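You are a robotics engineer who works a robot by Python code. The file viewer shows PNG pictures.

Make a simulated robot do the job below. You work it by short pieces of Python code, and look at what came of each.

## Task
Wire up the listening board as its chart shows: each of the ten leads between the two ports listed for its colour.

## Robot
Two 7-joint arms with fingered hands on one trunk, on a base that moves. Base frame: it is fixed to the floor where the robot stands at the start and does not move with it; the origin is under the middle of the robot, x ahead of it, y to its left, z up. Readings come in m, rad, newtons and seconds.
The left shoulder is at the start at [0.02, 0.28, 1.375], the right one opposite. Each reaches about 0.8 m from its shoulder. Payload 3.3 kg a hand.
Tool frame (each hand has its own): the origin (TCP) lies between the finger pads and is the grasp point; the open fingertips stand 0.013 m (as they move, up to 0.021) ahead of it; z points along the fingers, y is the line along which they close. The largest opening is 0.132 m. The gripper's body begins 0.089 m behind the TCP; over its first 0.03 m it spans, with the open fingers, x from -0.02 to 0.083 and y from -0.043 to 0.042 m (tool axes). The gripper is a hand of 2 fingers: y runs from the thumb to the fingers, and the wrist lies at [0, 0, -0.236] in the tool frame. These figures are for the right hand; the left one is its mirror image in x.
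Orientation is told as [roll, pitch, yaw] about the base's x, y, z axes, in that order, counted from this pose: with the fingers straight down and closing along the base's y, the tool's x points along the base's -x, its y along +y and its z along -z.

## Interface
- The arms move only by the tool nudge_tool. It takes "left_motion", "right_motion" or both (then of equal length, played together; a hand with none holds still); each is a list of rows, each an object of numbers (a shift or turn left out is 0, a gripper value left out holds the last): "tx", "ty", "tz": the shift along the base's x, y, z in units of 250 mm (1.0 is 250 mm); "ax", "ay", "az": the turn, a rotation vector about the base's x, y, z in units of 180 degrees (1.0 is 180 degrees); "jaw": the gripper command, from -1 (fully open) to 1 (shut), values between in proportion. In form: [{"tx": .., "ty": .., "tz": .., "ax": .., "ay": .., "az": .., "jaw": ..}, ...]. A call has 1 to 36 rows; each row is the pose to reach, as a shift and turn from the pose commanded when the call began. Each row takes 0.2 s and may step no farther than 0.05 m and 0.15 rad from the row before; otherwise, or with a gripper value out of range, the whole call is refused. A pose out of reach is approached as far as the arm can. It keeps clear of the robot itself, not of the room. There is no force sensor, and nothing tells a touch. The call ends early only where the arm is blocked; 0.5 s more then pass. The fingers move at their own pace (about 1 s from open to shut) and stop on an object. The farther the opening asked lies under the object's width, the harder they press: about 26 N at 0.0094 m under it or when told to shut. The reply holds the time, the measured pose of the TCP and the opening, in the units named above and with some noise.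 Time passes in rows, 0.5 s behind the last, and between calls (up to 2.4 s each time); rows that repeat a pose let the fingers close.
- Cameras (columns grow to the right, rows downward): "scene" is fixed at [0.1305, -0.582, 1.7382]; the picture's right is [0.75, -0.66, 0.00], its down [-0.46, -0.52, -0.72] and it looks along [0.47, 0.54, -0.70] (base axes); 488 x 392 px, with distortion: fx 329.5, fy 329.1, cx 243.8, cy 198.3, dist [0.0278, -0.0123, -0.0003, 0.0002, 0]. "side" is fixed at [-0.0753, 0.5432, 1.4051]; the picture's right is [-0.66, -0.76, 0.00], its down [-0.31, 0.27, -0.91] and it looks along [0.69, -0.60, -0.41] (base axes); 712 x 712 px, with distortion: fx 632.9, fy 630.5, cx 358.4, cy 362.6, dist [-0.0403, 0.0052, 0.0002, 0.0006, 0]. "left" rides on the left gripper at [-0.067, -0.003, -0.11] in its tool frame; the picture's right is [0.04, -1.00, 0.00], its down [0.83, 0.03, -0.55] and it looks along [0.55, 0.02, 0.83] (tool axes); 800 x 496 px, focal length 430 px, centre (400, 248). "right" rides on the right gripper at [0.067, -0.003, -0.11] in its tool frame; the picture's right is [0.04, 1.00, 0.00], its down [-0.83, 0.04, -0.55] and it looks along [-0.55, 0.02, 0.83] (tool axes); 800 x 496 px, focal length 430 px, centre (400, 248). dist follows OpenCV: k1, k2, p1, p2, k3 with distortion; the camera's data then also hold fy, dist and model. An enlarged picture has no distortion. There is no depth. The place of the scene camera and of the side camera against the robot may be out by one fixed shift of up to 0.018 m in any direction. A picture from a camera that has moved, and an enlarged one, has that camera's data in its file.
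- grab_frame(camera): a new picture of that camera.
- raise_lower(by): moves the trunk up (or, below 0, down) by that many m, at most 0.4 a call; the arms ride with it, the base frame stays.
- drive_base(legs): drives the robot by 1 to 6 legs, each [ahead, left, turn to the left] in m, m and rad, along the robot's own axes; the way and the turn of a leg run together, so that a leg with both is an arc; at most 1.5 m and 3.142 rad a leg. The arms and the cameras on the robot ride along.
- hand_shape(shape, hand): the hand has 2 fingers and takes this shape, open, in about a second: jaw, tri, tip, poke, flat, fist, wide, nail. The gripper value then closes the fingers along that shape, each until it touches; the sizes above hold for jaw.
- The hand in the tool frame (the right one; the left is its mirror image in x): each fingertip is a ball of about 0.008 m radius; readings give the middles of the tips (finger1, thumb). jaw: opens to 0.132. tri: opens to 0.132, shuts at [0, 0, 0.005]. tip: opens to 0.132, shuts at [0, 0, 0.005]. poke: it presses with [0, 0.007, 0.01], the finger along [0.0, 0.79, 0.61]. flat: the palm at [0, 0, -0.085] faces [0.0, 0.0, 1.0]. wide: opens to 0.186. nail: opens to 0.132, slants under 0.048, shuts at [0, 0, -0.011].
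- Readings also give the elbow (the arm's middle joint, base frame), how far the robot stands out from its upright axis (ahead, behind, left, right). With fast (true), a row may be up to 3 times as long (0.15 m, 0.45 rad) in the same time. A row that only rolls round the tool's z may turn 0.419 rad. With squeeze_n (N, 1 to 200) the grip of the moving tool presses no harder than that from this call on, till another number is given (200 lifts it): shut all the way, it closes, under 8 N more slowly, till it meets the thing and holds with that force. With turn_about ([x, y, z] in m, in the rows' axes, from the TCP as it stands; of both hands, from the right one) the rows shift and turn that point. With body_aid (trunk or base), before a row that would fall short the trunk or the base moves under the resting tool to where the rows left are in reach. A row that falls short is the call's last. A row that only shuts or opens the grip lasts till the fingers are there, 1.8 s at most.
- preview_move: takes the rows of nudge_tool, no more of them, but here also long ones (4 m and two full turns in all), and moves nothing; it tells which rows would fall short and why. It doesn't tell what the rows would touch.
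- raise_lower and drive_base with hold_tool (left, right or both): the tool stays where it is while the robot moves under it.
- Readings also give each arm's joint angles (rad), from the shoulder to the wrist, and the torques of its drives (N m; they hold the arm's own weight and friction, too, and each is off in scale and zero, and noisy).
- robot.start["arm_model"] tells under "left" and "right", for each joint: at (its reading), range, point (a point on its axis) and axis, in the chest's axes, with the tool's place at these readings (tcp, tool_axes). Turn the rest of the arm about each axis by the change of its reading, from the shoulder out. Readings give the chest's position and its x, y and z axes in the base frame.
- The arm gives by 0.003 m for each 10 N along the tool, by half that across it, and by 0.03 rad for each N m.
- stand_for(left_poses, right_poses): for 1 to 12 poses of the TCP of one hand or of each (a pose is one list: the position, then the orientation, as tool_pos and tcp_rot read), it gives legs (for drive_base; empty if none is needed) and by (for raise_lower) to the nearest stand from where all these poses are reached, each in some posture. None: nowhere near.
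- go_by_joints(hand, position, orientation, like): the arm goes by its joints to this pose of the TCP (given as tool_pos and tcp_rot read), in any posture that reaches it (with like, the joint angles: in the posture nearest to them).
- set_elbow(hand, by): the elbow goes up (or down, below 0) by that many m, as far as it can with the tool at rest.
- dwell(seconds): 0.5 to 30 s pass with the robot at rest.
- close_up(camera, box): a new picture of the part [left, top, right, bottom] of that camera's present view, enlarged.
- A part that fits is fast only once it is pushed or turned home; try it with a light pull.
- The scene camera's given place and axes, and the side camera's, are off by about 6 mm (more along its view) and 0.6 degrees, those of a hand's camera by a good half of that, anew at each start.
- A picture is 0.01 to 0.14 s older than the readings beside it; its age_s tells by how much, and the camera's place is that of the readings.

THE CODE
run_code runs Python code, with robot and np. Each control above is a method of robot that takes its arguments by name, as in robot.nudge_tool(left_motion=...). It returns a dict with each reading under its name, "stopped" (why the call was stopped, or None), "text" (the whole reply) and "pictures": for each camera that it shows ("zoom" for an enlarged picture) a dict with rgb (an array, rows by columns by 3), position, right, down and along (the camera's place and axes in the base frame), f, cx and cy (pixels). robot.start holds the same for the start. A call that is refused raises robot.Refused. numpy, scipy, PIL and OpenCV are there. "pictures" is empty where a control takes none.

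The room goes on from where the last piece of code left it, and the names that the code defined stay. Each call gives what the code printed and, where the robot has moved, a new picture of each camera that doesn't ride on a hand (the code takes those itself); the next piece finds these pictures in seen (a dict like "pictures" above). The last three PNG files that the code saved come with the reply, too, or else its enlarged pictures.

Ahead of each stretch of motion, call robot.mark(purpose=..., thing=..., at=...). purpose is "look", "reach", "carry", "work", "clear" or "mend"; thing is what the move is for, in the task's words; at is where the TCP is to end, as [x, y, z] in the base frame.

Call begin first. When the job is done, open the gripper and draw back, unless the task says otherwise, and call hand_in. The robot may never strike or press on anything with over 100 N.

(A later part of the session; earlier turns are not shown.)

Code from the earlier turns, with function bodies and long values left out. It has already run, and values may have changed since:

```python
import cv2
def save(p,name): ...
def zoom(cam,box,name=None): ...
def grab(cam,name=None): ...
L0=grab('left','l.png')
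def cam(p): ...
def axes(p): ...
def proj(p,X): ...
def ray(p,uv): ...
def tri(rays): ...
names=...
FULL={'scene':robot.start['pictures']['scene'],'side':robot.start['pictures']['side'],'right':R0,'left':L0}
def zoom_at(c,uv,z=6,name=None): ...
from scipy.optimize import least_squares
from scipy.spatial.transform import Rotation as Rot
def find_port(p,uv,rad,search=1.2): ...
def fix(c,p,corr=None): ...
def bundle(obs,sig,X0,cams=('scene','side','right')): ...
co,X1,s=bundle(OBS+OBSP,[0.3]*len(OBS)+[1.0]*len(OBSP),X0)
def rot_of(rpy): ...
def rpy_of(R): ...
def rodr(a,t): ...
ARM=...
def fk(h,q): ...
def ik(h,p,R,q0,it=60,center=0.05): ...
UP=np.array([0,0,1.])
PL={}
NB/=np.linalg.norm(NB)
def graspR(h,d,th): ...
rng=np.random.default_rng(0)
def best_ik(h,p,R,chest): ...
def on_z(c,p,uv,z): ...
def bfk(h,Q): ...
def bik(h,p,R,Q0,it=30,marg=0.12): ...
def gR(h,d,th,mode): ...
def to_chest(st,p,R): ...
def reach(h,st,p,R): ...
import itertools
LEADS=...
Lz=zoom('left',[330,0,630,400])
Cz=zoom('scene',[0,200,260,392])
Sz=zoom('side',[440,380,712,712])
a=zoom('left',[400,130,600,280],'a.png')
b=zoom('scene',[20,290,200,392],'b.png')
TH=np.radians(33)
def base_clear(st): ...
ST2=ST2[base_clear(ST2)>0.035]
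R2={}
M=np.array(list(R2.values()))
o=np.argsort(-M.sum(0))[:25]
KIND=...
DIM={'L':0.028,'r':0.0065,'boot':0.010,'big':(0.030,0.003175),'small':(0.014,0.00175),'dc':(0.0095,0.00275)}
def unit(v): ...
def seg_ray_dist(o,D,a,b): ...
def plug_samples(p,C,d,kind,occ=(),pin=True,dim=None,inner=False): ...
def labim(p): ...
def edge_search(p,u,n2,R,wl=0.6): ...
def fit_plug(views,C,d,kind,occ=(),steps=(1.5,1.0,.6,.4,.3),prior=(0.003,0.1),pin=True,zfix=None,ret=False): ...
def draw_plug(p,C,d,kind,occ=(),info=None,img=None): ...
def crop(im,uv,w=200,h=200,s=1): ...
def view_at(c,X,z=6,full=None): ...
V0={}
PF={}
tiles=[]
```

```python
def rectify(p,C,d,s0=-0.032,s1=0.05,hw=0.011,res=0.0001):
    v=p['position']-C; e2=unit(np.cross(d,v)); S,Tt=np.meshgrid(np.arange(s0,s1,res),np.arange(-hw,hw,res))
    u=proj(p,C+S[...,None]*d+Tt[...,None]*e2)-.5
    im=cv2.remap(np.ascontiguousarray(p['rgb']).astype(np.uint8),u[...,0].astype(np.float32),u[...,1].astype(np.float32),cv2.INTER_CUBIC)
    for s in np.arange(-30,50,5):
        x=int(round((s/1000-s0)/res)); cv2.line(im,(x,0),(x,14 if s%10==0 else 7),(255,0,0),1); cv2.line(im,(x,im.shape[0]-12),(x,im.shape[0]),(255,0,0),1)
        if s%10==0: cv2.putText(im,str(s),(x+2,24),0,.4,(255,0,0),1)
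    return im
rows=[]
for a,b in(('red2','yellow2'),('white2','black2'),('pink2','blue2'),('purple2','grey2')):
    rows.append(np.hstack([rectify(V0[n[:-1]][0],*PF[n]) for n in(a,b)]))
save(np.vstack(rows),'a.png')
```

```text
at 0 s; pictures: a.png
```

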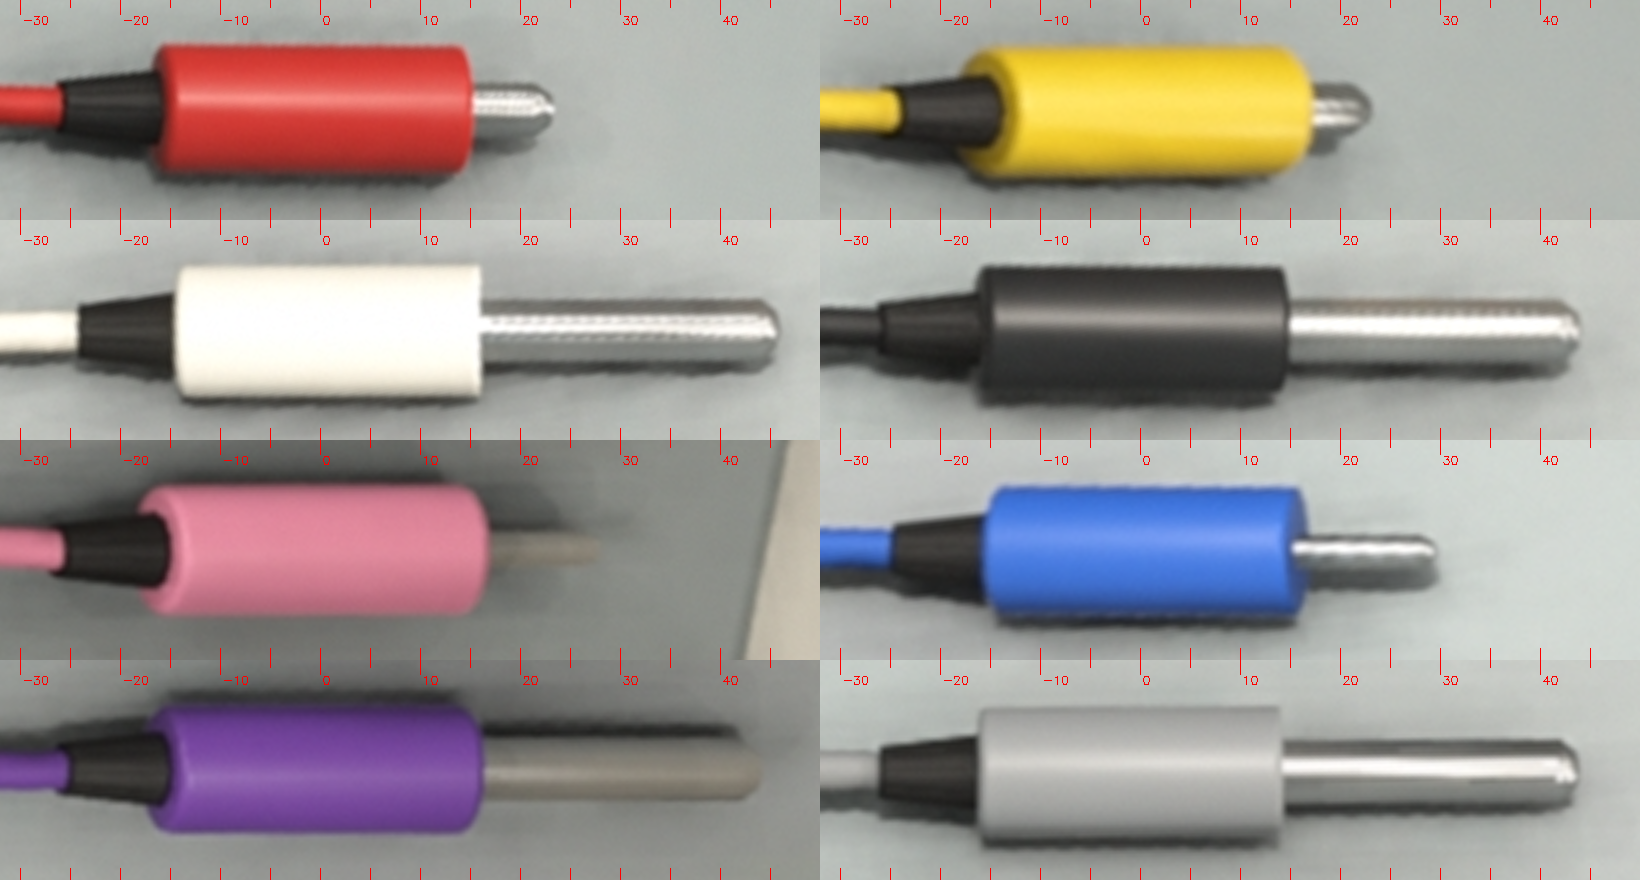

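```python
DIM['L']=0.030; DIM['dc']=(0.009,0.00275)
A_=np.array([X1[n] for n in names]); c0=X1['A_FRONT']
U,S,Vt=np.linalg.svd(A_-A_.mean(0)); nb=Vt[2]*np.sign(Vt[2][0]); ub=unit(X1['S_RL']+X1['S_FL']-X1['S_RR']-X1['S_FR']); ub=unit(ub-(ub@nb)*nb); wb=np.cross(nb,ub)
sc=0.24/np.linalg.norm(X1['A_FL']-X1['A_FR']); print(nb,ub,wb,sc)
for n in names: print(n,((X1[n]-c0)@np.array([nb,ub,wb]).T*sc*1000).round(2))
for n in PL:
    col=n[:-1]; C,d,info=fit_plug(V0[col],PF[n][0],PL[n][1],KIND[col],steps=(1.8,1.2,.8,.5,.4,.3)); PF[n]=(C,d)
    print(n,C.round(4),round(np.degrees(np.arctan2(d[1],d[0])),1),round(np.degrees(np.arcsin(d[2])),1),info['med'])
```

```text
[ 9.98035473e-01  6.26470152e-02 -7.38547801e-04] [-0.06264782  0.99803507 -0.001122  ] [6.66806834e-04 1.16606131e-03 9.99999098e-01] 0.9950864337951342
A_FL [7.0000e-02 1.2002e+02 2.0000e-02]
A_RL [-4.000e-02  8.002e+01 -0.000e+00]
A_12 [-2.000e-02  4.005e+01  7.000e-02]
A_FRONT [0. 0. 0.]
A_REAR [ 0.e+00 -4.e+01  3.e-02]
A_RR [-1.000e-02 -7.994e+01  9.000e-02]
A_FR [ 2.0000e-02 -1.1998e+02  5.0000e-02]
R_AER [-2.0000e-02  7.2020e+01  1.2394e+02]
R_12 [-5.0000e-02  3.6000e+01  1.2395e+02]
R_FRONT [-0.0000e+00 -4.0000e-02  1.2391e+02]
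R_REAR [-8.0000e-02 -3.6050e+01  1.2391e+02]
R_MIC [-7.0000e-02 -7.2010e+01  1.2398e+02]
P_RADIO [1.0000e-02 2.9960e+01 2.1987e+02]
P_AMP [ 5.0000e-02 -3.0060e+01  2.1988e+02]
AER [1.0000e-02 1.2503e+02 2.1987e+02]
MIC [-5.0000e-02 -1.2513e+02  2.1986e+02]
S_FL [-6.0000e-02  2.1006e+02  1.6692e+02]
S_RL [-1.2000e-01  2.1008e+02  2.1100e+00]
S_FR [-5.0000e-02 -2.1009e+02  1.6693e+02]
S_RR [-5.0000e-02 -2.0997e+02  2.1000e+00]
red1 [ 0.4917 -0.3864  0.7441] -111.7 0.3 [0.026, 0.042, 0.033]
red2 [ 0.5272 -0.4005  0.7442] -111.3 0.1 [0.044, 0.046, 0.067]
white1 [ 0.5005 -0.1147  0.7437] -96.4 0.8 [0.102, 0.041, 0.108]
white2 [ 0.5398 -0.1149  0.7438] -100.0 0.7 [0.108, 0.039, 0.204]
black1 [ 0.6278 -0.3138  0.7443] -103.2 0.2 [0.061, 0.036, 0.077]
black2 [ 0.6644 -0.3226  0.7443] -102.2 0.2 [0.06, 0.033, 0.071]
grey1 [ 0.6009 -0.0831  0.7439] -83.5 0.8 [0.054, 0.055, 0.119]
grey2 [ 0.6384 -0.0787  0.7442] -88.6 -0.3 [0.046, 0.035, 0.055]
yellow1 [ 0.7752 -0.4041  0.7448] -69.4 -1.1 [0.161, 0.058, 0.08]
yellow2 [ 0.8097 -0.3846  0.7448] -68.8 -1.1 [0.16, 0.043, 0.07]
orange1 [ 0.7818 -0.2026  0.7444] 61.7 -1.0 [0.065, 0.071, 0.115]
orange2 [ 0.8192 -0.2173  0.7443] 68.0 -0.3 [0.043, 0.046, 0.152]
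blue1 [0.7546 0.0508 0.7439] -95.3 -0.6 [0.145, 0.028, 0.147]
blue2 [0.7926 0.0465 0.744 ] -95.3 -0.6 [0.128, 0.064, 0.152]
pink1 [0.501  0.2792 0.7434] 106.1 -0.4 [0.077, 0.03, 0.209]
pink2 [0.5384 0.2855 0.7435] 91.3 -0.7 [0.106, 0.023, 0.078]
purple1 [0.5973 0.2325 0.7445] 101.8 -3.5 [0.115, 0.054, 0.248]
purple2 [0.6275 0.2385 0.7435] 91.5 0.8 [0.076, 0.038, 0.315]
green1 [0.6746 0.1031 0.7438] 4.1 -0.9 [0.17, 0.041, 0.176]
green2 [0.6885 0.1488 0.7436] -2.2 -0.4 [0.139, 0.031, 0.154]
at 0 s; pictures: none, as the robot has not moved
```

```python
LOC={'A_FL':(120,0),'A_RL':(80,0),'A_12':(40,0),'A_FRONT':(0,0),'A_REAR':(-40,0),'A_RR':(-80,0),'A_FR':(-120,0),'R_AER':(72,124),'R_12':(36,124),'R_FRONT':(0,124),'R_REAR':(-36,124),'R_MIC':(-72,124),'P_RADIO':(30,220),'P_AMP':(-30,220),'AER':(125,220),'MIC':(-125,220),'S_FL':(210,167),'S_RL':(210,2),'S_FR':(-210,167),'S_RR':(-210,2)}
BOARD=np.array([0.8485,-0.0475,0.844,0.0627])
def port(n,B=None):
    B=BOARD if B is None else B; u,w=LOC[n]; return B[:3]+np.array([-np.sin(B[3])*u,np.cos(B[3])*u,w])/1000
def hd(deg): return np.array([np.cos(np.radians(deg)),np.sin(np.radians(deg)),0])
def heading(d): return np.degrees(np.arctan2(d[1],d[0]))
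lo,hi=ARM['left']['rng'].T
def sols(st,p,R,n=40,marg=0.05):
    pc,Rc=to_chest(st,p,R); Q0=np.c_[rng.uniform(-.3,2,n),rng.uniform(0,1.5,n),rng.uniform(-1.8,1,n),rng.uniform(.5,2,n),rng.uniform(-1,1,n),rng.uniform(-1,1,n),rng.uniform(-.5,2.5,n)]
    with np.errstate(all='ignore'): Q,e=bik('left',np.repeat(pc,n,0),np.repeat(Rc,n,0),Q0,marg=marg)
    return Q[e<1e-3]
T_={n:(PF[n][0],gR('left',hd(heading(PF[n][1])+{'blue2':14,'orange2':0}.get(n,0)),TH,'behind')) for n in PF}
T_.update({n:(port(n)-.012*NB,gR('left',NB,TH,'behind')) for n in names})
cands=[[.2,-.27,-.62,1.2],[.21,-.27,-.7,1.2],[.2,-.27,-.75,1.2],[.21,-.26,-.62,1.17],[.19,-.28,-.7,1.18]]
for st in cands:
    s=''
    for n,(p,R) in T_.items():
        Q=sols(st,p,R,24); 
        m=-1 if len(Q)==0 else np.minimum(Q-lo-[0,0,0,.2,0,0,0],hi-Q).min(1).max()
        if m<0.33: s+=f'{n}:{m:.2f} '
    print(st,base_clear(np.array([st])).round(3),s)
```

```text
[0.2, -0.27, -0.62, 1.2] [0.049] white1:0.30 orange1:0.30 purple1:0.31 R_MIC:0.29 P_AMP:0.31 MIC:0.18 S_FR:0.24 
[0.21, -0.27, -0.7, 1.2] [0.036] white1:0.26 orange1:0.19 purple1:0.30 R_FRONT:0.33 P_AMP:0.26 MIC:0.21 S_FR:0.21 
[0.2, -0.27, -0.75, 1.2] [0.038] white1:0.28 orange1:0.14 purple1:0.28 R_REAR:0.25 P_AMP:0.12 MIC:0.21 S_FL:0.26 S_FR:0.18 
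[0.21, -0.26, -0.62, 1.17] [0.047] white1:0.17 white2:0.28 orange1:0.12 orange2:0.33 pink1:0.23 purple1:0.24 purple2:0.31 A_REAR:0.31 A_RR:0.32 A_FR:0.31 R_12:0.28 R_MIC:0.17 P_RADIO:0.22 P_AMP:0.24 AER:0.31 MIC:0.17 S_FR:0.18 S_RR:0.30 
[0.19, -0.28, -0.7, 1.18] [0.044] white1:0.24 orange1:0.12 P_AMP:0.26 MIC:0.21 S_FR:0.20 S_RR:0.33
at 0 s; pictures: none, as the robot has not moved
```

```python
STATE={}
def rep(r,show=True):
    STATE.update({k:v for k,v in r.items() if k not in('pictures','text')})
    if show: print('t',r.get('clock'),'stop',r.get('stopped'),'L',r.get('left_tool_pos'),r.get('left_tcp_rot'),'gap',r.get('left_finger_gap'),'q',r.get('left_joint angles'))
    return r
robot.mark(purpose='reach',thing='blue lead',at=[0.79,0.047,0.75])
r=rep(robot.raise_lower(by=-0.174))
phi=-0.618; V=np.array([[np.sin(phi)/phi,-(1-np.cos(phi))/phi],[(1-np.cos(phi))/phi,np.sin(phi)/phi]]); u=np.linalg.solve(V,[0.197,-0.272]); print(u)
r=rep(robot.drive_base(legs=[[float(u[0]),float(u[1]),phi]])); print(r['text'])
```

```text
t 2.7 stop None L [0.431, 0.1573, 1.1708] [0.0, 0.004, 0.002] gap 0.1318 q [2.625, -0.082, -2.55, 1.25, -0.923, 1.281, -1.918]
[ 0.2747378  -0.20241445]
t 5.7 stop None L [0.6445, -0.3948, 1.1719] [0.002, 0.006, -0.611] gap 0.1318 q [2.623, -0.084, -2.552, 1.246, -0.923, 1.283, -1.918]
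clock: 5.7
left_tool_pos: [0.6445, -0.3948, 1.1719]
left_tcp_rot: [0.002, 0.006, -0.611]
left_finger_gap: 0.1318
left_shape: jaw
left_fingertips: [[-0.0002, 0.0738, 0.0047], [0.0, -0.0745, 0.0058]]
left_joint angles: [2.623, -0.084, -2.552, 1.246, -0.923, 1.283, -1.918]
left_joint torques: [11.65, 4.38, 2.03, -4.72, -0.2, -0.16, -0.04]
left_elbow: [0.4985, -0.1912, 1.4391]
right_tool_pos: [0.379, -0.4978, 1.1807]
right_tcp_rot: [0.001, 0.003, -0.609]
right_finger_gap: 0.132
right_shape: jaw
right_fingertips: [[-0.0004, 0.074, 0.0051], [-0.0003, -0.0738, 0.0054]]
right_joint angles: [2.594, 0.103, -1.639, 1.7, -1.463, 0.988, 1.618]
right_joint torques: [10.69, 2.93, 3.14, -2.2, -0.03, 0.13, -0.03]
right_elbow: [0.1891, -0.6124, 1.4493]
trunk travel left (down, up): [-0.483, 0.278]
robot x, y, heading: [0.2011, -0.2795, -0.615]
stands out: [0.523, 0.298, 0.337, 0.344]
chest position: [0.2086, -0.2817, 1.2017]
chest axes: [[0.8183, -0.5741, -0.0275], [0.5744, 0.8186, 0.0002], [0.0224, -0.0159, 0.9996]]
at 6 s; pictures: scene, side
```

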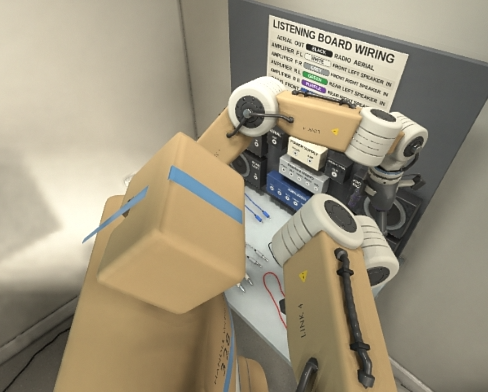

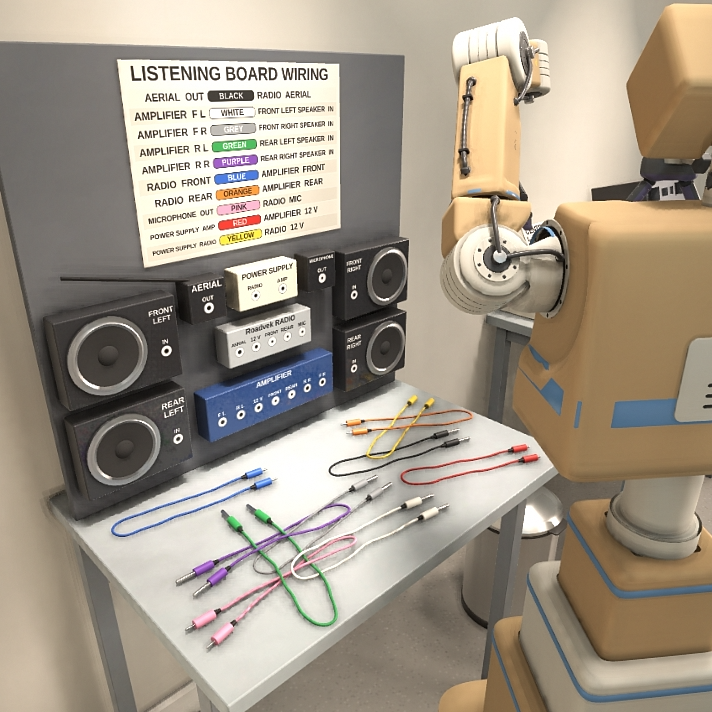

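```python
def chest_T():
    return np.array(STATE['chest position']),Rot.from_matrix(np.array(STATE['chest axes']).T).as_matrix()
def fkw(h,q):
    c,Rc=chest_T(); x,T,P,A=fk(h,np.array(q)); return Rc@x+c,Rc@T,P@Rc.T+c,A@Rc.T
x,T,P,A=fkw('left',STATE['left_joint angles']); print(x,rpy_of(T),P.round(3),A.round(2))
def overlay_arm(p,h='left'):
    x,T,P,A=fkw(h,STATE[h+'_joint angles']); im=np.ascontiguousarray(p['rgb']).astype(np.uint8).copy()
    for i in(3,4,5,6):
        for s in np.arange(-.08,.081,.02):
            q=proj(p,P[i]+s*A[i]); cv2.circle(im,(int(q[0]),int(q[1])),4 if abs(s)<1e-6 else 2,[(255,0,0),(0,200,0),(0,0,255),(255,0,255)][i-3],-1)
    print('px per cm',p['f']/((P[5]-p['position'])@axes(p)[2])/100)
    return im
a=fix('scene',zoom('scene',[310,90,460,230]));save(overlay_arm(a),'a.png')
a=fix('side',zoom('side',[420,0,600,180]));save(overlay_arm(a),'b.png')
R1=grab('right','c.png')
```

```text
[ 0.64026688 -0.39329963  1.17383743] [-2.07817779e-04  1.63517673e-03 -6.10484023e-01] [[ 0.344 -0.115  1.202]
 [ 0.382 -0.061  1.202]
 [ 0.415 -0.093  1.277]
 [ 0.498 -0.191  1.437]
 [ 0.575 -0.376  1.43 ]
 [ 0.641 -0.393  1.41 ]
 [ 0.641 -0.393  1.355]] [[-0.57 -0.82 -0.  ]
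 [-0.7   0.49  0.52]
 [-0.37  0.36 -0.85]
 [ 0.89  0.38 -0.23]
 [-0.28  0.07 -0.96]
 [ 0.26  0.97  0.  ]
 [ 0.   -0.    1.  ]]
px per cm 16.11823427025205
px per cm 22.926073544611196
at 6 s; pictures: a.png, b.png, c.png
```

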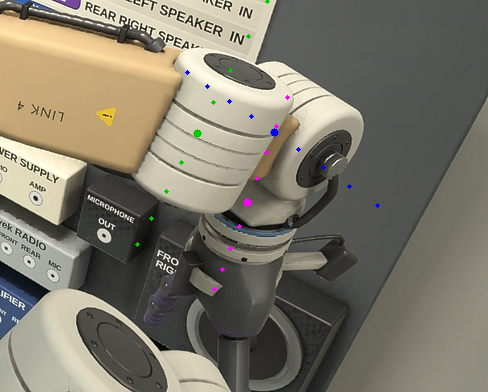

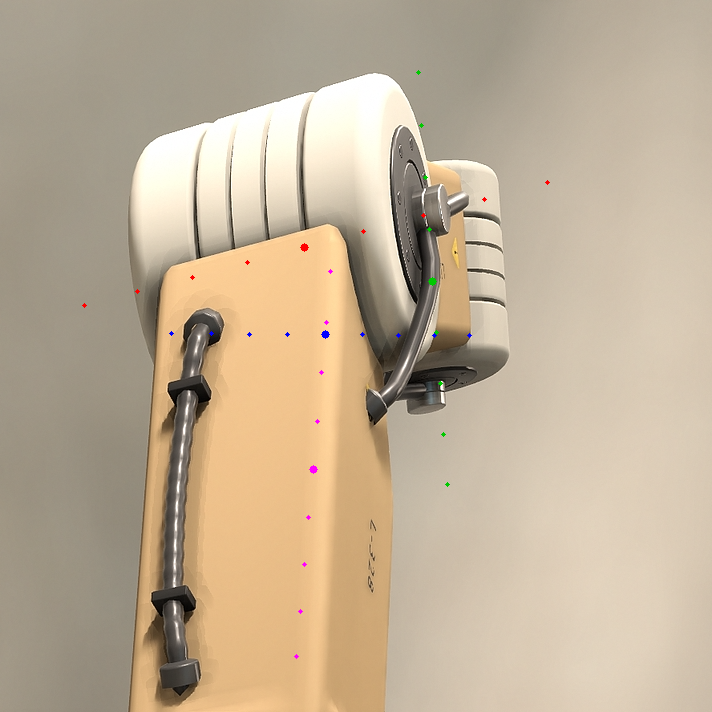

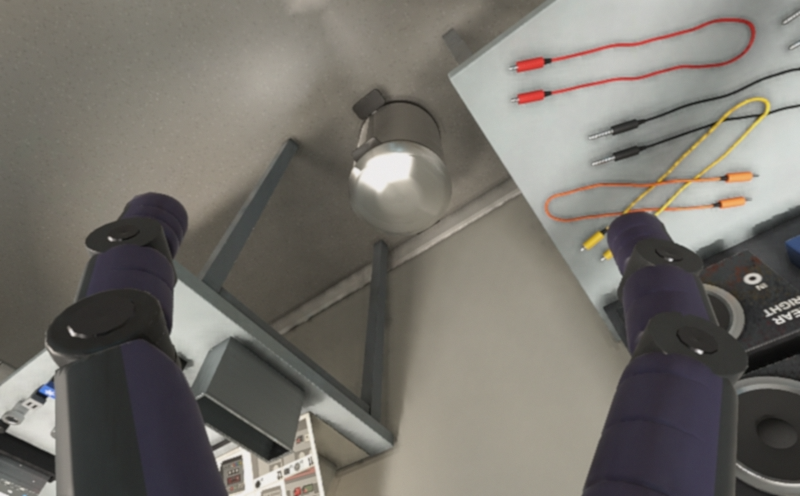

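```python
def sols_w(p,R,n=60,marg=0.08):
    c,Rc=chest_T(); pc=Rc.T@(p-c); Rr=Rc.T@R
    Q0=np.c_[rng.uniform(-.8,2.6,n),rng.uniform(-.2,2,n),rng.uniform(-2.3,1.5,n),rng.uniform(.5,2,n),rng.uniform(-1,1,n),rng.uniform(-1,1,n),rng.uniform(-2.5,2.5,n)]
    with np.errstate(all='ignore'): Q,e=bik('left',np.tile(pc,(n,1)),np.tile(Rr,(n,1,1)),Q0,marg=marg)
    return Q[e<1e-3]
for n in('blue1','blue2','A_FRONT','R_FRONT','orange2','green1','purple1','white1','red1','yellow2','MIC','S_FR','S_FL'):
    Q=sols_w(*T_[n],n=120); m=np.minimum(Q-lo,hi-Q).min(1); print(n,len(Q))
    o=np.argsort(Q[:,2]); 
    for i in list(o[np.linspace(0,len(o)-1,3).astype(int)])+[m.argmax()]: print('   ',Q[i].round(2),round(m[i],2),'elbow',fkw('left',Q[i])[2][3].round(2))
```

```text
blue1 70
    [ 0.71  1.13 -2.49  0.38  1.16  0.93  0.21] 0.08 elbow [0.59 0.11 1.08]
    [ 0.8   1.34 -1.66  0.89 -0.53  0.91 -1.21] 0.86 elbow [0.59 0.13 1.13]
    [ 0.43  0.76  1.64  0.38 -1.17 -1.73 -2.92] 0.08 elbow [0.57 0.08 1.03]
    [ 0.81  1.35 -1.69  0.9  -0.51  0.91 -1.19] 0.86 elbow [0.59 0.13 1.14]
blue2 76
    [ 1.15  1.29 -2.49  0.9   0.39  0.83 -0.29] 0.08 elbow [0.6  0.12 1.14]
    [ 0.54  1.27 -1.12  0.76 -0.79  0.77 -1.24] 0.68 elbow [0.59 0.12 1.11]
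    [ 0.47  0.69  1.63  0.52 -1.06 -1.65 -2.82] 0.18 elbow [0.57 0.06 1.01]
    [ 0.76  1.35 -1.64  0.91 -0.33  0.83 -0.85] 0.88 elbow [0.59 0.13 1.13]
A_FRONT 102
    [ 1.97  1.29 -2.49  1.91 -0.79 -0.61  1.14] 0.08 elbow [0.62 0.11 1.22]
    [-0.92  2.25 -0.    1.94 -0.39 -0.51  1.41] 0.23 elbow [0.65 0.03 1.29]
    [ 1.95  0.18  2.49  1.94  0.38 -0.51  1.89] 0.08 elbow [ 0.65 -0.16  1.28]
    [ 1.6   1.37 -2.    1.9  -0.9  -0.65  1.07] 0.56 elbow [0.61 0.12 1.19]
R_FRONT 88
    [ 2.49  1.34 -2.49  2.04 -1.3  -0.41  1.28] 0.08 elbow [0.6  0.13 1.25]
    [-0.38  2.28 -0.1   2.09 -0.68 -0.27  1.43] 0.29 elbow [0.59 0.06 1.36]
    [ 2.47  0.22  2.48  2.1   0.21 -0.23  1.69] 0.08 elbow [ 0.59 -0.11  1.4 ]
    [-0.38  2.04  0.14  2.07 -0.97 -0.33  1.35] 0.44 elbow [0.6  0.1  1.32]
orange2 58
    [ 1.    0.18 -0.63  0.39 -0.78 -1.46  1.17] 0.36 elbow [ 0.61 -0.18  1.06]
    [ 0.81  0.2  -0.54  0.73 -0.14 -1.66  0.58] 0.35 elbow [ 0.59 -0.15  1.01]
    [ 1.38 -0.21  2.48  0.74  0.16  0.88 -2.54] 0.09 elbow [ 0.58 -0.26  1.12]
    [ 0.94  0.19 -0.56  0.52 -0.68 -1.55  1.07] 0.46 elbow [ 0.61 -0.17  1.04]
green1 94
    [ 1.05  1.67 -2.49  2.02  0.46 -0.68  0.34] 0.08 elbow [0.53 0.19 1.19]
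    [-0.94  0.5   0.65  2.02 -0.51 -0.69 -0.31] 0.22 elbow [0.32 0.17 1.04]
    [ 0.77  0.1   2.49  1.94 -1.39 -1.53 -2.13] 0.08 elbow [ 0.56 -0.13  0.98]
    [-0.61  0.17  0.98  1.99 -0.91 -0.8  -0.59] 0.52 elbow [0.3  0.09 0.97]
purple1 72
    [ 1.48  1.5  -2.49  1.72 -1.06 -0.43  2.69] 0.08 elbow [0.58 0.16 1.18]
    [-0.52  0.61  0.26  1.68  1.29 -1.82 -0.58] 0.18 elbow [0.4  0.14 0.99]
    [ 1.45  0.52  2.49  1.8   0.18 -0.18 -2.87] 0.08 elbow [ 0.67 -0.07  1.14]
    [ 1.09  0.23  2.08  1.77  0.72 -0.29 -2.55] 0.45 elbow [ 0.63 -0.12  1.06]
white1 65
    [ 1.11  1.48 -2.49  2.22  0.15 -0.2  -1.02] 0.08 elbow [0.57 0.16 1.16]
    [-0.07  1.51 -1.23  2.22  0.04 -0.2  -1.05] 0.3 elbow [0.55 0.17 1.16]
    [ 2.55  1.66  2.48  2.22 -0.03 -0.2  -1.06] 0.08 elbow [0.54 0.18 1.15]
    [ 0.9   1.5  -2.26  2.22  0.12 -0.2  -1.03] 0.3 elbow [0.57 0.16 1.16]
red1 78
    [ 1.47  0.41 -2.45  1.93 -0.08 -0.36 -0.18] 0.12 elbow [ 0.66 -0.14  1.15]
    [ 0.64  0.61 -1.18  1.88 -0.91 -0.52 -0.64] 0.55 elbow [ 0.59 -0.03  1.  ]
    [ 0.   -0.32 -0.25  1.82  1.35 -1.77  2.27] 0.08 elbow [ 0.34 -0.15  0.93]
    [ 0.75  0.64 -1.34  1.89 -0.82 -0.49 -0.59] 0.62 elbow [ 0.61 -0.04  1.02]
yellow2 87
    [ 1.48  0.46 -2.48  1.13 -0.07  0.08  0.36] 0.08 elbow [ 0.66 -0.12  1.15]
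    [ 0.86  0.53 -0.9   0.99 -0.82 -0.32 -0.67] 0.64 elbow [ 0.62 -0.08  1.04]
    [ 1.48 -0.1   2.49  1.01  0.76 -0.24  1.43] 0.08 elbow [ 0.61 -0.24  1.15]
    [ 1.15  0.6  -1.63  1.07 -0.55 -0.06 -0.21] 0.92 elbow [ 0.65 -0.08  1.09]
MIC 67
    [ 2.52  0.74 -2.48  1.88 -1.22 -0.03  1.61] 0.09 elbow [ 0.61 -0.    1.37]
    [ 2.4   0.82 -2.25  1.85 -1.39 -0.1   1.57] 0.08 elbow [0.63 0.01 1.34]
    [ 2.53 -0.26  2.49  1.95  0.35  0.16  2.12] 0.08 elbow [ 0.5  -0.22  1.42]
    [ 2.47  0.78 -2.39  1.87 -1.29 -0.06  1.59] 0.18 elbow [0.62 0.   1.36]
S_FR 24
    [ 2.27  0.47 -2.45  1.69 -1.09 -0.04  1.76] 0.11 elbow [ 0.63 -0.09  1.35]
    [ 2.12  0.58 -2.15  1.65 -1.33 -0.17  1.67] 0.14 elbow [ 0.65 -0.08  1.32]
    [ 2.07  0.61 -2.06  1.63 -1.38 -0.2   1.64] 0.08 elbow [ 0.66 -0.07  1.31]
    [ 2.19  0.54 -2.28  1.67 -1.23 -0.11  1.7 ] 0.24 elbow [ 0.64 -0.08  1.33]
S_FL 62
    [ 1.67  1.94 -1.31  1.74 -1.39 -0.22  0.41] 0.08 elbow [0.48 0.21 1.2 ]
    [ 0.14  2.38 -1.07  1.87 -0.12  0.12  0.91] 0.19 elbow [0.5  0.12 1.4 ]
    [2.89 0.63 1.93 1.86 0.37 0.1  1.11] 0.08 elbow [0.55 0.06 1.41]
    [ 0.98  2.06 -1.05  1.81 -0.97 -0.04  0.56] 0.49 elbow [0.47 0.21 1.28]
at 6 s; pictures: none, as the robot has not moved
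```

```python
RB=np.diag([1.,-1,-1])
def Rg(h,t=33.,r=0.): return Rot.from_euler('ZXY',[h,r,-t],degrees=True).as_matrix()@RB
def ang(R):
    h,r,t=Rot.from_matrix(R@RB).as_euler('ZXY',degrees=True); return np.array([h,-t,r])
def meas(): return np.array(STATE['left_tool_pos'],float),rot_of(STATE['left_tcp_rot'])
CMD={'p':meas()[0],'R':meas()[1],'gap':0.132}
def jawv(g): return float(np.clip(1-2*g/0.132,-1,1))
def W(p,a,v=0.2,rad=0.04,gap=None): return dict(p=np.array(p,float),a=np.array(list(a)+[33.,0.][len(a)-1:],float),v=v,rad=rad,gap=gap)
def plan(way,acc=0.35,wmax=0.66,start=None):
    s0=start or CMD; pts=[np.r_[s0['p'],ang(s0['R']),s0['gap']]]
    for w in way: pts.append(np.r_[w['p'],w['a'],pts[-1][6] if w['gap'] is None else w['gap']])
    K=0.2/np.degrees(wmax)
    def ln(a,b): return max(np.linalg.norm((a-b)[:3]),K*np.linalg.norm((a-b)[3:6]),1e-6)
    D=[pts[0]];Vv=[way[0]['v']]; cur=pts[0]
    for i in range(1,len(pts)):
        w=way[i-1]; last=i==len(pts)-1
        A=pts[i] if last else pts[i]+min(.5,w['rad']/ln(pts[i],pts[i-1]))*(pts[i-1]-pts[i])
        for s in np.linspace(0,1,60)[1:]: D.append(cur+s*(A-cur));Vv.append(w['v'])
        if not last:
            B=pts[i]+min(.5,w['rad']/ln(pts[i],pts[i+1]))*(pts[i+1]-pts[i])
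            for s in np.linspace(0,1,30)[1:]: D.append((1-s)**2*A+2*s*(1-s)*pts[i]+s*s*B);Vv.append(w['v']+(way[i]['v']-w['v'])*s)
            cur=B
    D=np.array(D);Vv=np.array(Vv); Rs=Rot.from_euler('ZXY',np.c_[D[:,3],D[:,5],-D[:,4]],degrees=True)
    ds=np.maximum(np.linalg.norm(np.diff(D[:,:3],axis=0),axis=1),(Rs[1:]*Rs[:-1].inv()).magnitude()*0.2/wmax)+1e-9
    v=Vv.copy(); v[0]=min(v[0],0.01); v[-1]=min(v[-1],0.008)
    for i in range(1,len(v)): v[i]=min(v[i],np.sqrt(v[i-1]**2+2*acc*ds[i-1]))
    for i in range(len(v)-2,-1,-1): v[i]=min(v[i],np.sqrt(v[i+1]**2+2*acc*ds[i]))
    t=np.r_[0,np.cumsum(ds/((v[1:]+v[:-1])/2))]; n=max(1,int(np.ceil(t[-1]/0.2)))
    S=np.array([np.interp(np.arange(1,n+1)*t[-1]/n,t,D[:,k]) for k in range(7)]).T
    return [(s[:3],Rg(*s[3:6]),s[6]) for s in S]
def rows_of(path,s0=None):
    s0=s0 or CMD; out=[]
    for p,R,g in path:
        t=(p-s0['p'])/0.25; a=Rot.from_matrix(R@s0['R'].T).as_rotvec()/np.pi
        out.append(dict(tx=float(t[0]),ty=float(t[1]),tz=float(t[2]),ax=float(a[0]),ay=float(a[1]),az=float(a[2]),jaw=jawv(g)))
    return out
def preview(path):
    if len(path)>36: path=[path[i] for i in np.round(np.linspace(0,len(path)-1,36)).astype(int)]
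    r=robot.preview_move(left_motion=rows_of(path)); return r
def run(path,show=True,**kw):
    k=int(np.ceil(len(path)/36)); n=int(np.ceil(len(path)/k))
    for i in range(0,len(path),n):
        part=path[i:i+n]; r=rep(robot.nudge_tool(left_motion=rows_of(part),**kw),False)
        CMD.update(p=part[-1][0].copy(),R=part[-1][1].copy(),gap=part[-1][2]); p,R=meas()
        e=(p-CMD['p'])*1000; er=np.degrees(Rot.from_matrix(R@CMD['R'].T).as_rotvec())
        if show: print(f"t {r['clock']} rows {len(part)} at",p,ang(R).round(1),'err mm',e.round(1),'deg',er.round(2),'gap',r['left_finger_gap'],'q',np.round(r['left_joint angles'],2))
        if r['stopped'] or np.linalg.norm(e)>15:
            print('STOPPED',r['stopped']); print(r['text'][:600]); CMD.update(p=p,R=R); raise RuntimeError('stopped')
    return r
print(ang(CMD['R']))
path=plan([W([0.66,-0.12,1.0],[45,20],rad=0.15),W([0.69,0.05,0.86],[-25,33],gap=0.024)])
print(len(path)); r=preview(path); print(r)
```

```text
[ 1.44991591e+02  3.43775365e-01 -1.14589496e-01]
26
{'stopped': None, 'text': 'left hand would fall short: row 11, 12, 13, 14, 15, 16, 17, 18, 19, 20, 21, 22, 23, 24, 25, 26 (row 11: joint 3, 7 at its end (1 is at the shoulder); short by 0.012 m and 0.07 rad; another posture of the arm reaches the last pose; with body_aid the robot looks for a place from which the rows are in reach)\nleft fingertips at the last pose, as now bent (base frame): [[0.659, -0.017, 0.856], [0.722, 0.118, 0.856]]', 'left hand would fall short': 'row 11, 12, 13, 14, 15, 16, 17, 18, 19, 20, 21, 22, 23, 24, 25, 26 (row 11: joint 3, 7 at its end (1 is at the shoulder); short by 0.012 m and 0.07 rad; another posture of the arm reaches the last pose; with body_aid the robot looks for a place from which the rows are in reach)', 'left fingertips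 at the last pose, as now bent (base frame)': [[0.659, -0.017, 0.856], [0.722, 0.118, 0.856]], 'pictures': {}}
at 6 s; pictures: scene, side
```

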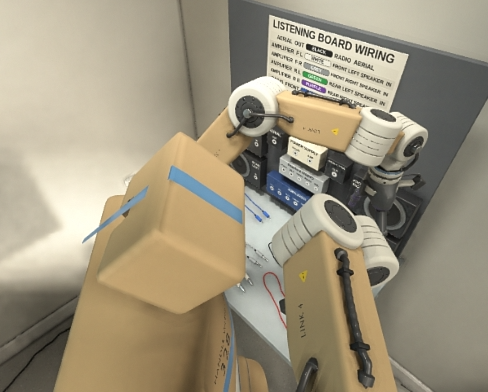

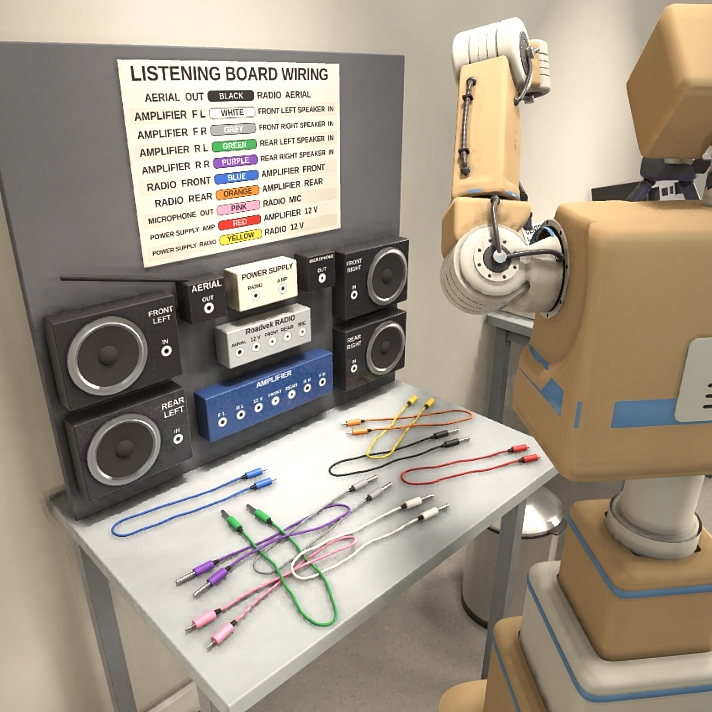

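```python
def pv(path,tag=''):
    r=preview(path); print(tag,len(path),r['text'].split('\n')[0][:330]); return 'fall short: row' not in r['text']
for mid in([0.66,-0.12,1.0],[0.66,-0.2,0.95],[0.68,-0.05,1.0]):
    path=plan([W(mid,[260,20],rad=0.15),W([0.69,0.05,0.86],[335,33],gap=0.024)]); pv(path,mid)
print(preview(path)['text'])
```

```text
[0.66, -0.12, 1.0] 29 left hand would fall short: row 18, 19, 20, 21, 22, 23, 24, 25, 26, 27, 28, 29 (row 18: joint 3, 5 at its end (1 is at the shoulder); short by 0.013 m and 0.087 rad; another posture of the arm reaches the last pose; with body_aid the robot looks for a place from which the rows are in reach)
[0.66, -0.2, 0.95] 29 left hand would fall short: row 27, 28, 29 (row 27: joint 2, 7 at its end (1 is at the shoulder); short by 0.01 m and 2.356 rad; another posture of the arm reaches the last pose; with body_aid the robot looks for a place from which the rows are in reach)
[0.68, -0.05, 1.0] 29 left hand would fall short: row 15, 16, 17, 18, 19, 20, 21, 22, 23, 24, 25, 26, 27, 28, 29 (row 15: joint 3, 5 at its end (1 is at the shoulder); short by 0.005 m and 0.017 rad; another posture of the arm reaches the last pose; with body_aid the robot looks for a place from which the rows are in reach)
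left hand would fall short: row 15, 16, 17, 18, 19, 20, 21, 22, 23, 24, 25, 26, 27, 28, 29 (row 15: joint 3, 5 at its end (1 is at the shoulder); short by 0.005 m and 0.017 rad; another posture of the arm reaches the last pose; with body_aid the robot looks for a place from which the rows are in reach)
left fingertips at the last pose, as now bent (base frame): [[0.659, -0.017, 0.856], [0.722, 0.118, 0.856]]
at 6 s; pictures: scene, side
```

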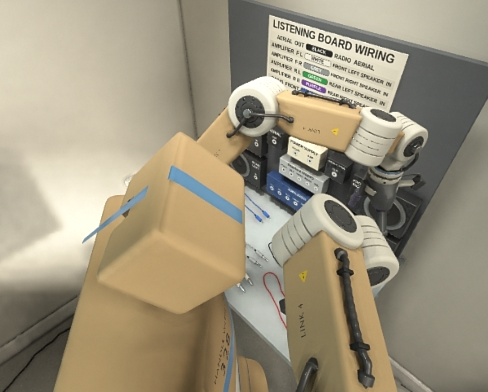

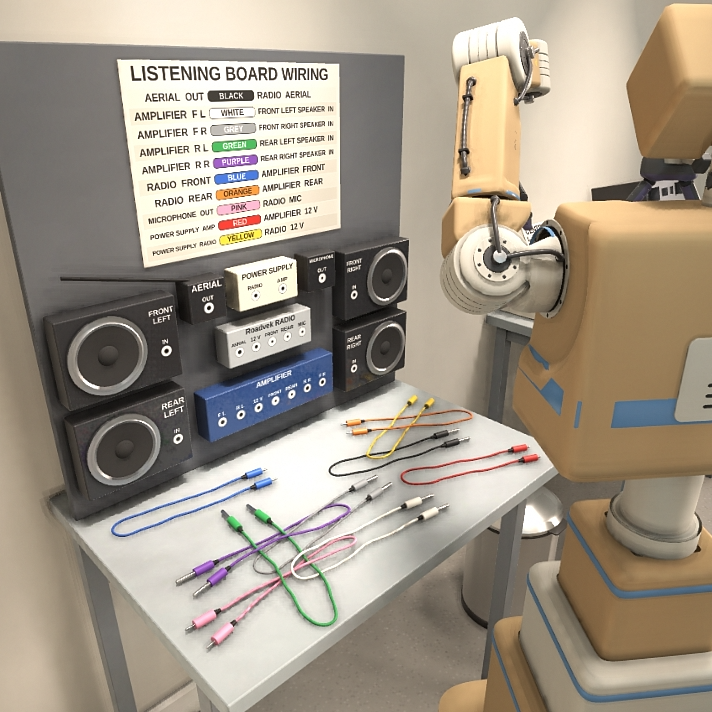

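```python
Wp=np.array([0.69,0.05,0.86]);WR=Rg(-25)
Q=sols_w(Wp,WR,n=150); Q=Q[(Q[:,2]<-.8)&(Q[:,0]>0)]; o=np.argsort(Q[:,2])
for i in o[::max(1,len(o)//8)]: print(Q[i].round(2),fkw('left',Q[i])[2][3].round(2))
qt=Q[np.argmin(np.abs(Q[:,2]+1.8))]; q0=np.array(STATE['left_joint angles'])
for s in np.linspace(0,1,11):
    x,T,P,A=fkw('left',q0+s*(qt-q0)); print(round(s,1),'tcp',x.round(2),'wrist',P[5].round(2),'elbow',P[3].round(2),ang(T).round(0))
```

```text
[ 1.86  2.34 -2.04  2.25 -0.86 -0.32 -0.09] [0.37 0.22 1.14]
[ 1.97  2.39 -2.04  2.24 -0.98 -0.33 -0.11] [0.36 0.22 1.12]
[ 2.21  2.47 -2.    2.23 -1.24 -0.36 -0.14] [0.36 0.2  1.07]
[ 1.12  2.13 -1.92  2.26 -0.22 -0.28  0.  ] [0.43 0.22 1.25]
[ 0.92  2.1  -1.85  2.26 -0.07 -0.28  0.02] [0.45 0.21 1.27]
[ 0.76  2.08 -1.78  2.26  0.03 -0.28  0.04] [0.47 0.21 1.29]
[ 0.49  2.06 -1.67  2.26  0.2  -0.28  0.06] [0.49 0.19 1.3 ]
[ 0.32  2.05 -1.59  2.26  0.3  -0.29  0.08] [0.51 0.18 1.31]
[ 0.05  2.06 -1.47  2.26  0.47 -0.29  0.1 ] [0.54 0.16 1.31]
0.0 tcp [ 0.64 -0.39  1.17] wrist [ 0.64 -0.39  1.41] elbow [ 0.5  -0.19  1.44] [145.   0.   0.]
0.1 tcp [ 0.66 -0.38  1.1 ] wrist [ 0.7  -0.37  1.33] elbow [ 0.57 -0.16  1.4 ] [154.   7.   8.]
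0.2 tcp [ 0.66 -0.37  1.03] wrist [ 0.73 -0.33  1.25] elbow [ 0.62 -0.13  1.36] [167.  16.  15.]
0.3 tcp [ 0.65 -0.36  0.97] wrist [ 0.75 -0.29  1.17] elbow [ 0.66 -0.08  1.3 ] [-176.   26.   18.]
0.4 tcp [ 0.64 -0.34  0.92] wrist [ 0.75 -0.24  1.1 ] elbow [ 0.67 -0.03  1.25] [-156.   36.   17.]
0.5 tcp [ 0.64 -0.32  0.88] wrist [ 0.73 -0.18  1.05] elbow [0.66 0.03 1.21] [-134.   44.   12.]
0.6 tcp [ 0.65 -0.27  0.85] wrist [ 0.71 -0.11  1.01] elbow [0.63 0.08 1.18] [-113.   47.    4.]
0.7 tcp [ 0.66 -0.21  0.83] wrist [ 0.68 -0.05  1.  ] elbow [0.6  0.14 1.17] [-91.  45.  -3.]
0.8 tcp [ 0.68 -0.13  0.82] wrist [0.64 0.01 1.  ] elbow [0.55 0.18 1.19] [-68.  40.  -7.]
0.9 tcp [ 0.69 -0.04  0.83] wrist [0.6  0.07 1.02] elbow [0.5  0.2  1.23] [-46.  35.  -6.]
1.0 tcp [0.69 0.05 0.86] wrist [0.57 0.1  1.06] elbow [0.47 0.21 1.28] [-25.  33.   0.]
at 6 s; pictures: none, as the robot has not moved
```

```python
Hp=np.array([0.772,0.072,0.805]); HA=[-82,33,0]; HR=Rg(*HA)
Q=sols_w(Hp,HR,n=150); qt=Q[np.argmin(np.abs(Q[:,2]+1.75)+np.abs(Q[:,0]-.9))]; print(qt.round(2))
for s in np.linspace(0,1,11):
    x,T,P,A=fkw('left',q0+s*(qt-q0)); print(round(s,1),'tcp',x.round(2),'wrist',P[5].round(2),'elbow',P[3].round(2),ang(T).round(0))
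for way in ([W([0.68,-0.27,0.93],[190,22,0],rad=0.2),W([0.74,-0.02,0.82],[260,33,0],rad=0.08,gap=0.024),W(Hp,[278,33,0])],
            [W([0.70,-0.2,0.90],[200,20,0],rad=0.2),W(Hp,[278,33,0],gap=0.024)],
            [W(Hp,[278,33,0],gap=0.024)]):
    path=plan(way); pv(path)
```

```text
[ 0.93  1.58 -1.68  1.14 -0.52  0.81 -0.96]
0.0 tcp [ 0.64 -0.39  1.17] wrist [ 0.64 -0.39  1.41] elbow [ 0.5  -0.19  1.44] [145.   0.   0.]
0.1 tcp [ 0.65 -0.4   1.13] wrist [ 0.69 -0.38  1.36] elbow [ 0.56 -0.18  1.41] [151.   7.  10.]
0.2 tcp [ 0.66 -0.4   1.09] wrist [ 0.74 -0.35  1.3 ] elbow [ 0.6  -0.15  1.37] [161.  16.  18.]
0.3 tcp [ 0.67 -0.39  1.05] wrist [ 0.78 -0.32  1.24] elbow [ 0.64 -0.12  1.32] [174.  26.  24.]
0.4 tcp [ 0.69 -0.37  1.  ] wrist [ 0.81 -0.27  1.18] elbow [ 0.66 -0.09  1.27] [-170.   36.   25.]
0.5 tcp [ 0.71 -0.34  0.96] wrist [ 0.83 -0.21  1.11] elbow [ 0.67 -0.05  1.23] [-154.   44.   23.]
0.6 tcp [ 0.74 -0.29  0.91] wrist [ 0.84 -0.14  1.06] elbow [0.67 0.   1.19] [-138.   50.   17.]
0.7 tcp [ 0.76 -0.22  0.87] wrist [ 0.83 -0.06  1.01] elbow [0.65 0.05 1.17] [-123.   51.   11.]
0.8 tcp [ 0.77 -0.14  0.83] wrist [0.81 0.03 0.99] elbow [0.63 0.09 1.16] [-109.   48.    5.]
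0.9 tcp [ 0.77 -0.04  0.81] wrist [0.79 0.12 0.98] elbow [0.6  0.13 1.16] [-95.  41.   1.]
1.0 tcp [0.77 0.07 0.8 ] wrist [0.75 0.2  1.  ] elbow [0.57 0.17 1.18] [-82.  33.   0.]
 22 every row is in reach
 22 every row is in reach
 21 every row is in reach
at 6 s; pictures: scene, side
```

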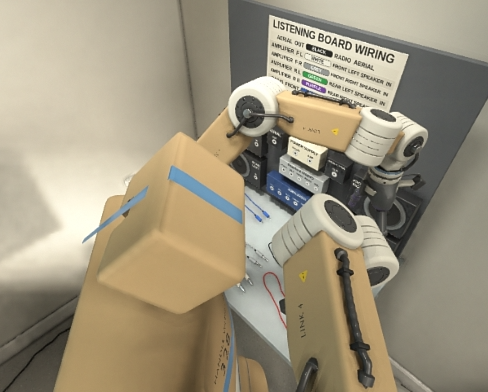

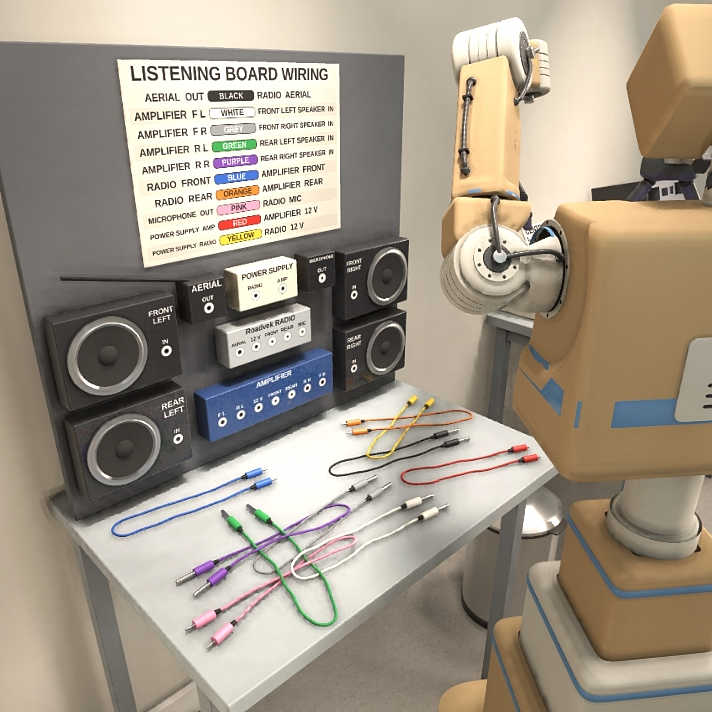

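```python
TABLE=0.7405
def spheres(p,R,g):
    y=g/2+0.008
    S=[((0,0,-.236),.058,'wrist'),((0,0,-.17),.036,'flange'),((0,.02,-.11),.025,'palm'),((0,-.02,-.11),.025,'palm'),((-.067,0,-.11),.026,'cam'),
       ((0,y,.005),.008,'tip'),((0,-y,.005),.008,'tip'),((0,(y+.035)/2+.005,-.04),.013,'fing'),((0,-(y+.035)/2-.005,-.04),.013,'fing')]
    return [(p+R@np.array(c),r,n) for c,r,n in S]
def clear(path):
    nb=hd(np.degrees(BOARD[3])); b=(9,'');t=(9,'')
    for i,(p,R,g) in enumerate(path):
        for c,r,n in spheres(p,R,g):
            if n!='tip': b=min(b,(round(float((BOARD[:3]-c)@nb-r),3),n,i)); t=min(t,(round(float(c[2]-TABLE-r),3),n,i))
    return b,t
path=plan([W([0.69,-0.13,0.93],[220,20,0],rad=0.2),W(Hp,[278,33,0],gap=0.024)]); print(clear(path))
if pv(path) and clear(path)[0][0]>0.02:
    robot.mark(purpose='reach',thing='blue lead',at=[0.79,0.047,0.75])
    r=run(path); print(r['left_fingertips'],r['left_elbow'],r['chest position'])
    L1=grab('left','a.png')
```

```text
((0.013, 'wrist', 16), (0.085, 'fing', 20))
 21 every row is in reach
at 6 s; pictures: scene, side
```

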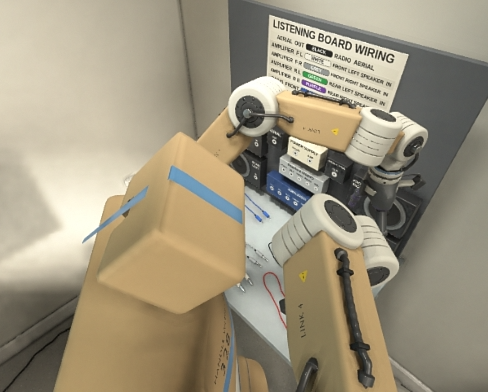

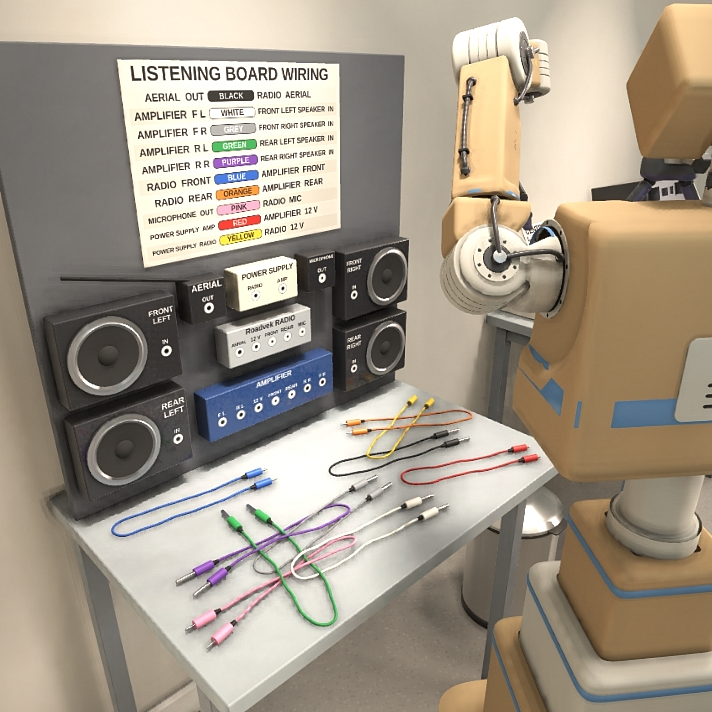

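```python
path=plan([W([0.68,-0.08,0.90],[250,20,0],rad=0.2),W(Hp,[278,33,0],gap=0.024)]); print(clear(path))
if pv(path) and clear(path)[0][0]>0.02:
    robot.mark(purpose='reach',thing='blue lead',at=[0.79,0.047,0.75])
    r=run(path); print(r['left_fingertips'],r['left_elbow'],r['chest position'])
    L1=grab('left','a.png')
```

```text
((0.021, 'wrist', 21), (0.085, 'fing', 21))
 22 every row is in reach
t 10.5 rows 22 at [0.771  0.0731 0.8033] [-82.2  32.7  -0.3] err mm [-1.   1.1 -1.7] deg [ 0.3   0.33 -0.21] gap 0.0326 q [ 1.85  1.58 -2.57  1.15 -0.55  0.78 -0.99]
[[0.0001, 0.022, 0.0058], [0.0007, -0.0255, 0.0046]] [0.564, 0.1675, 1.1844] [0.2084, -0.2769, 1.2055]
at 11 s; pictures: scene, side, a.png
```

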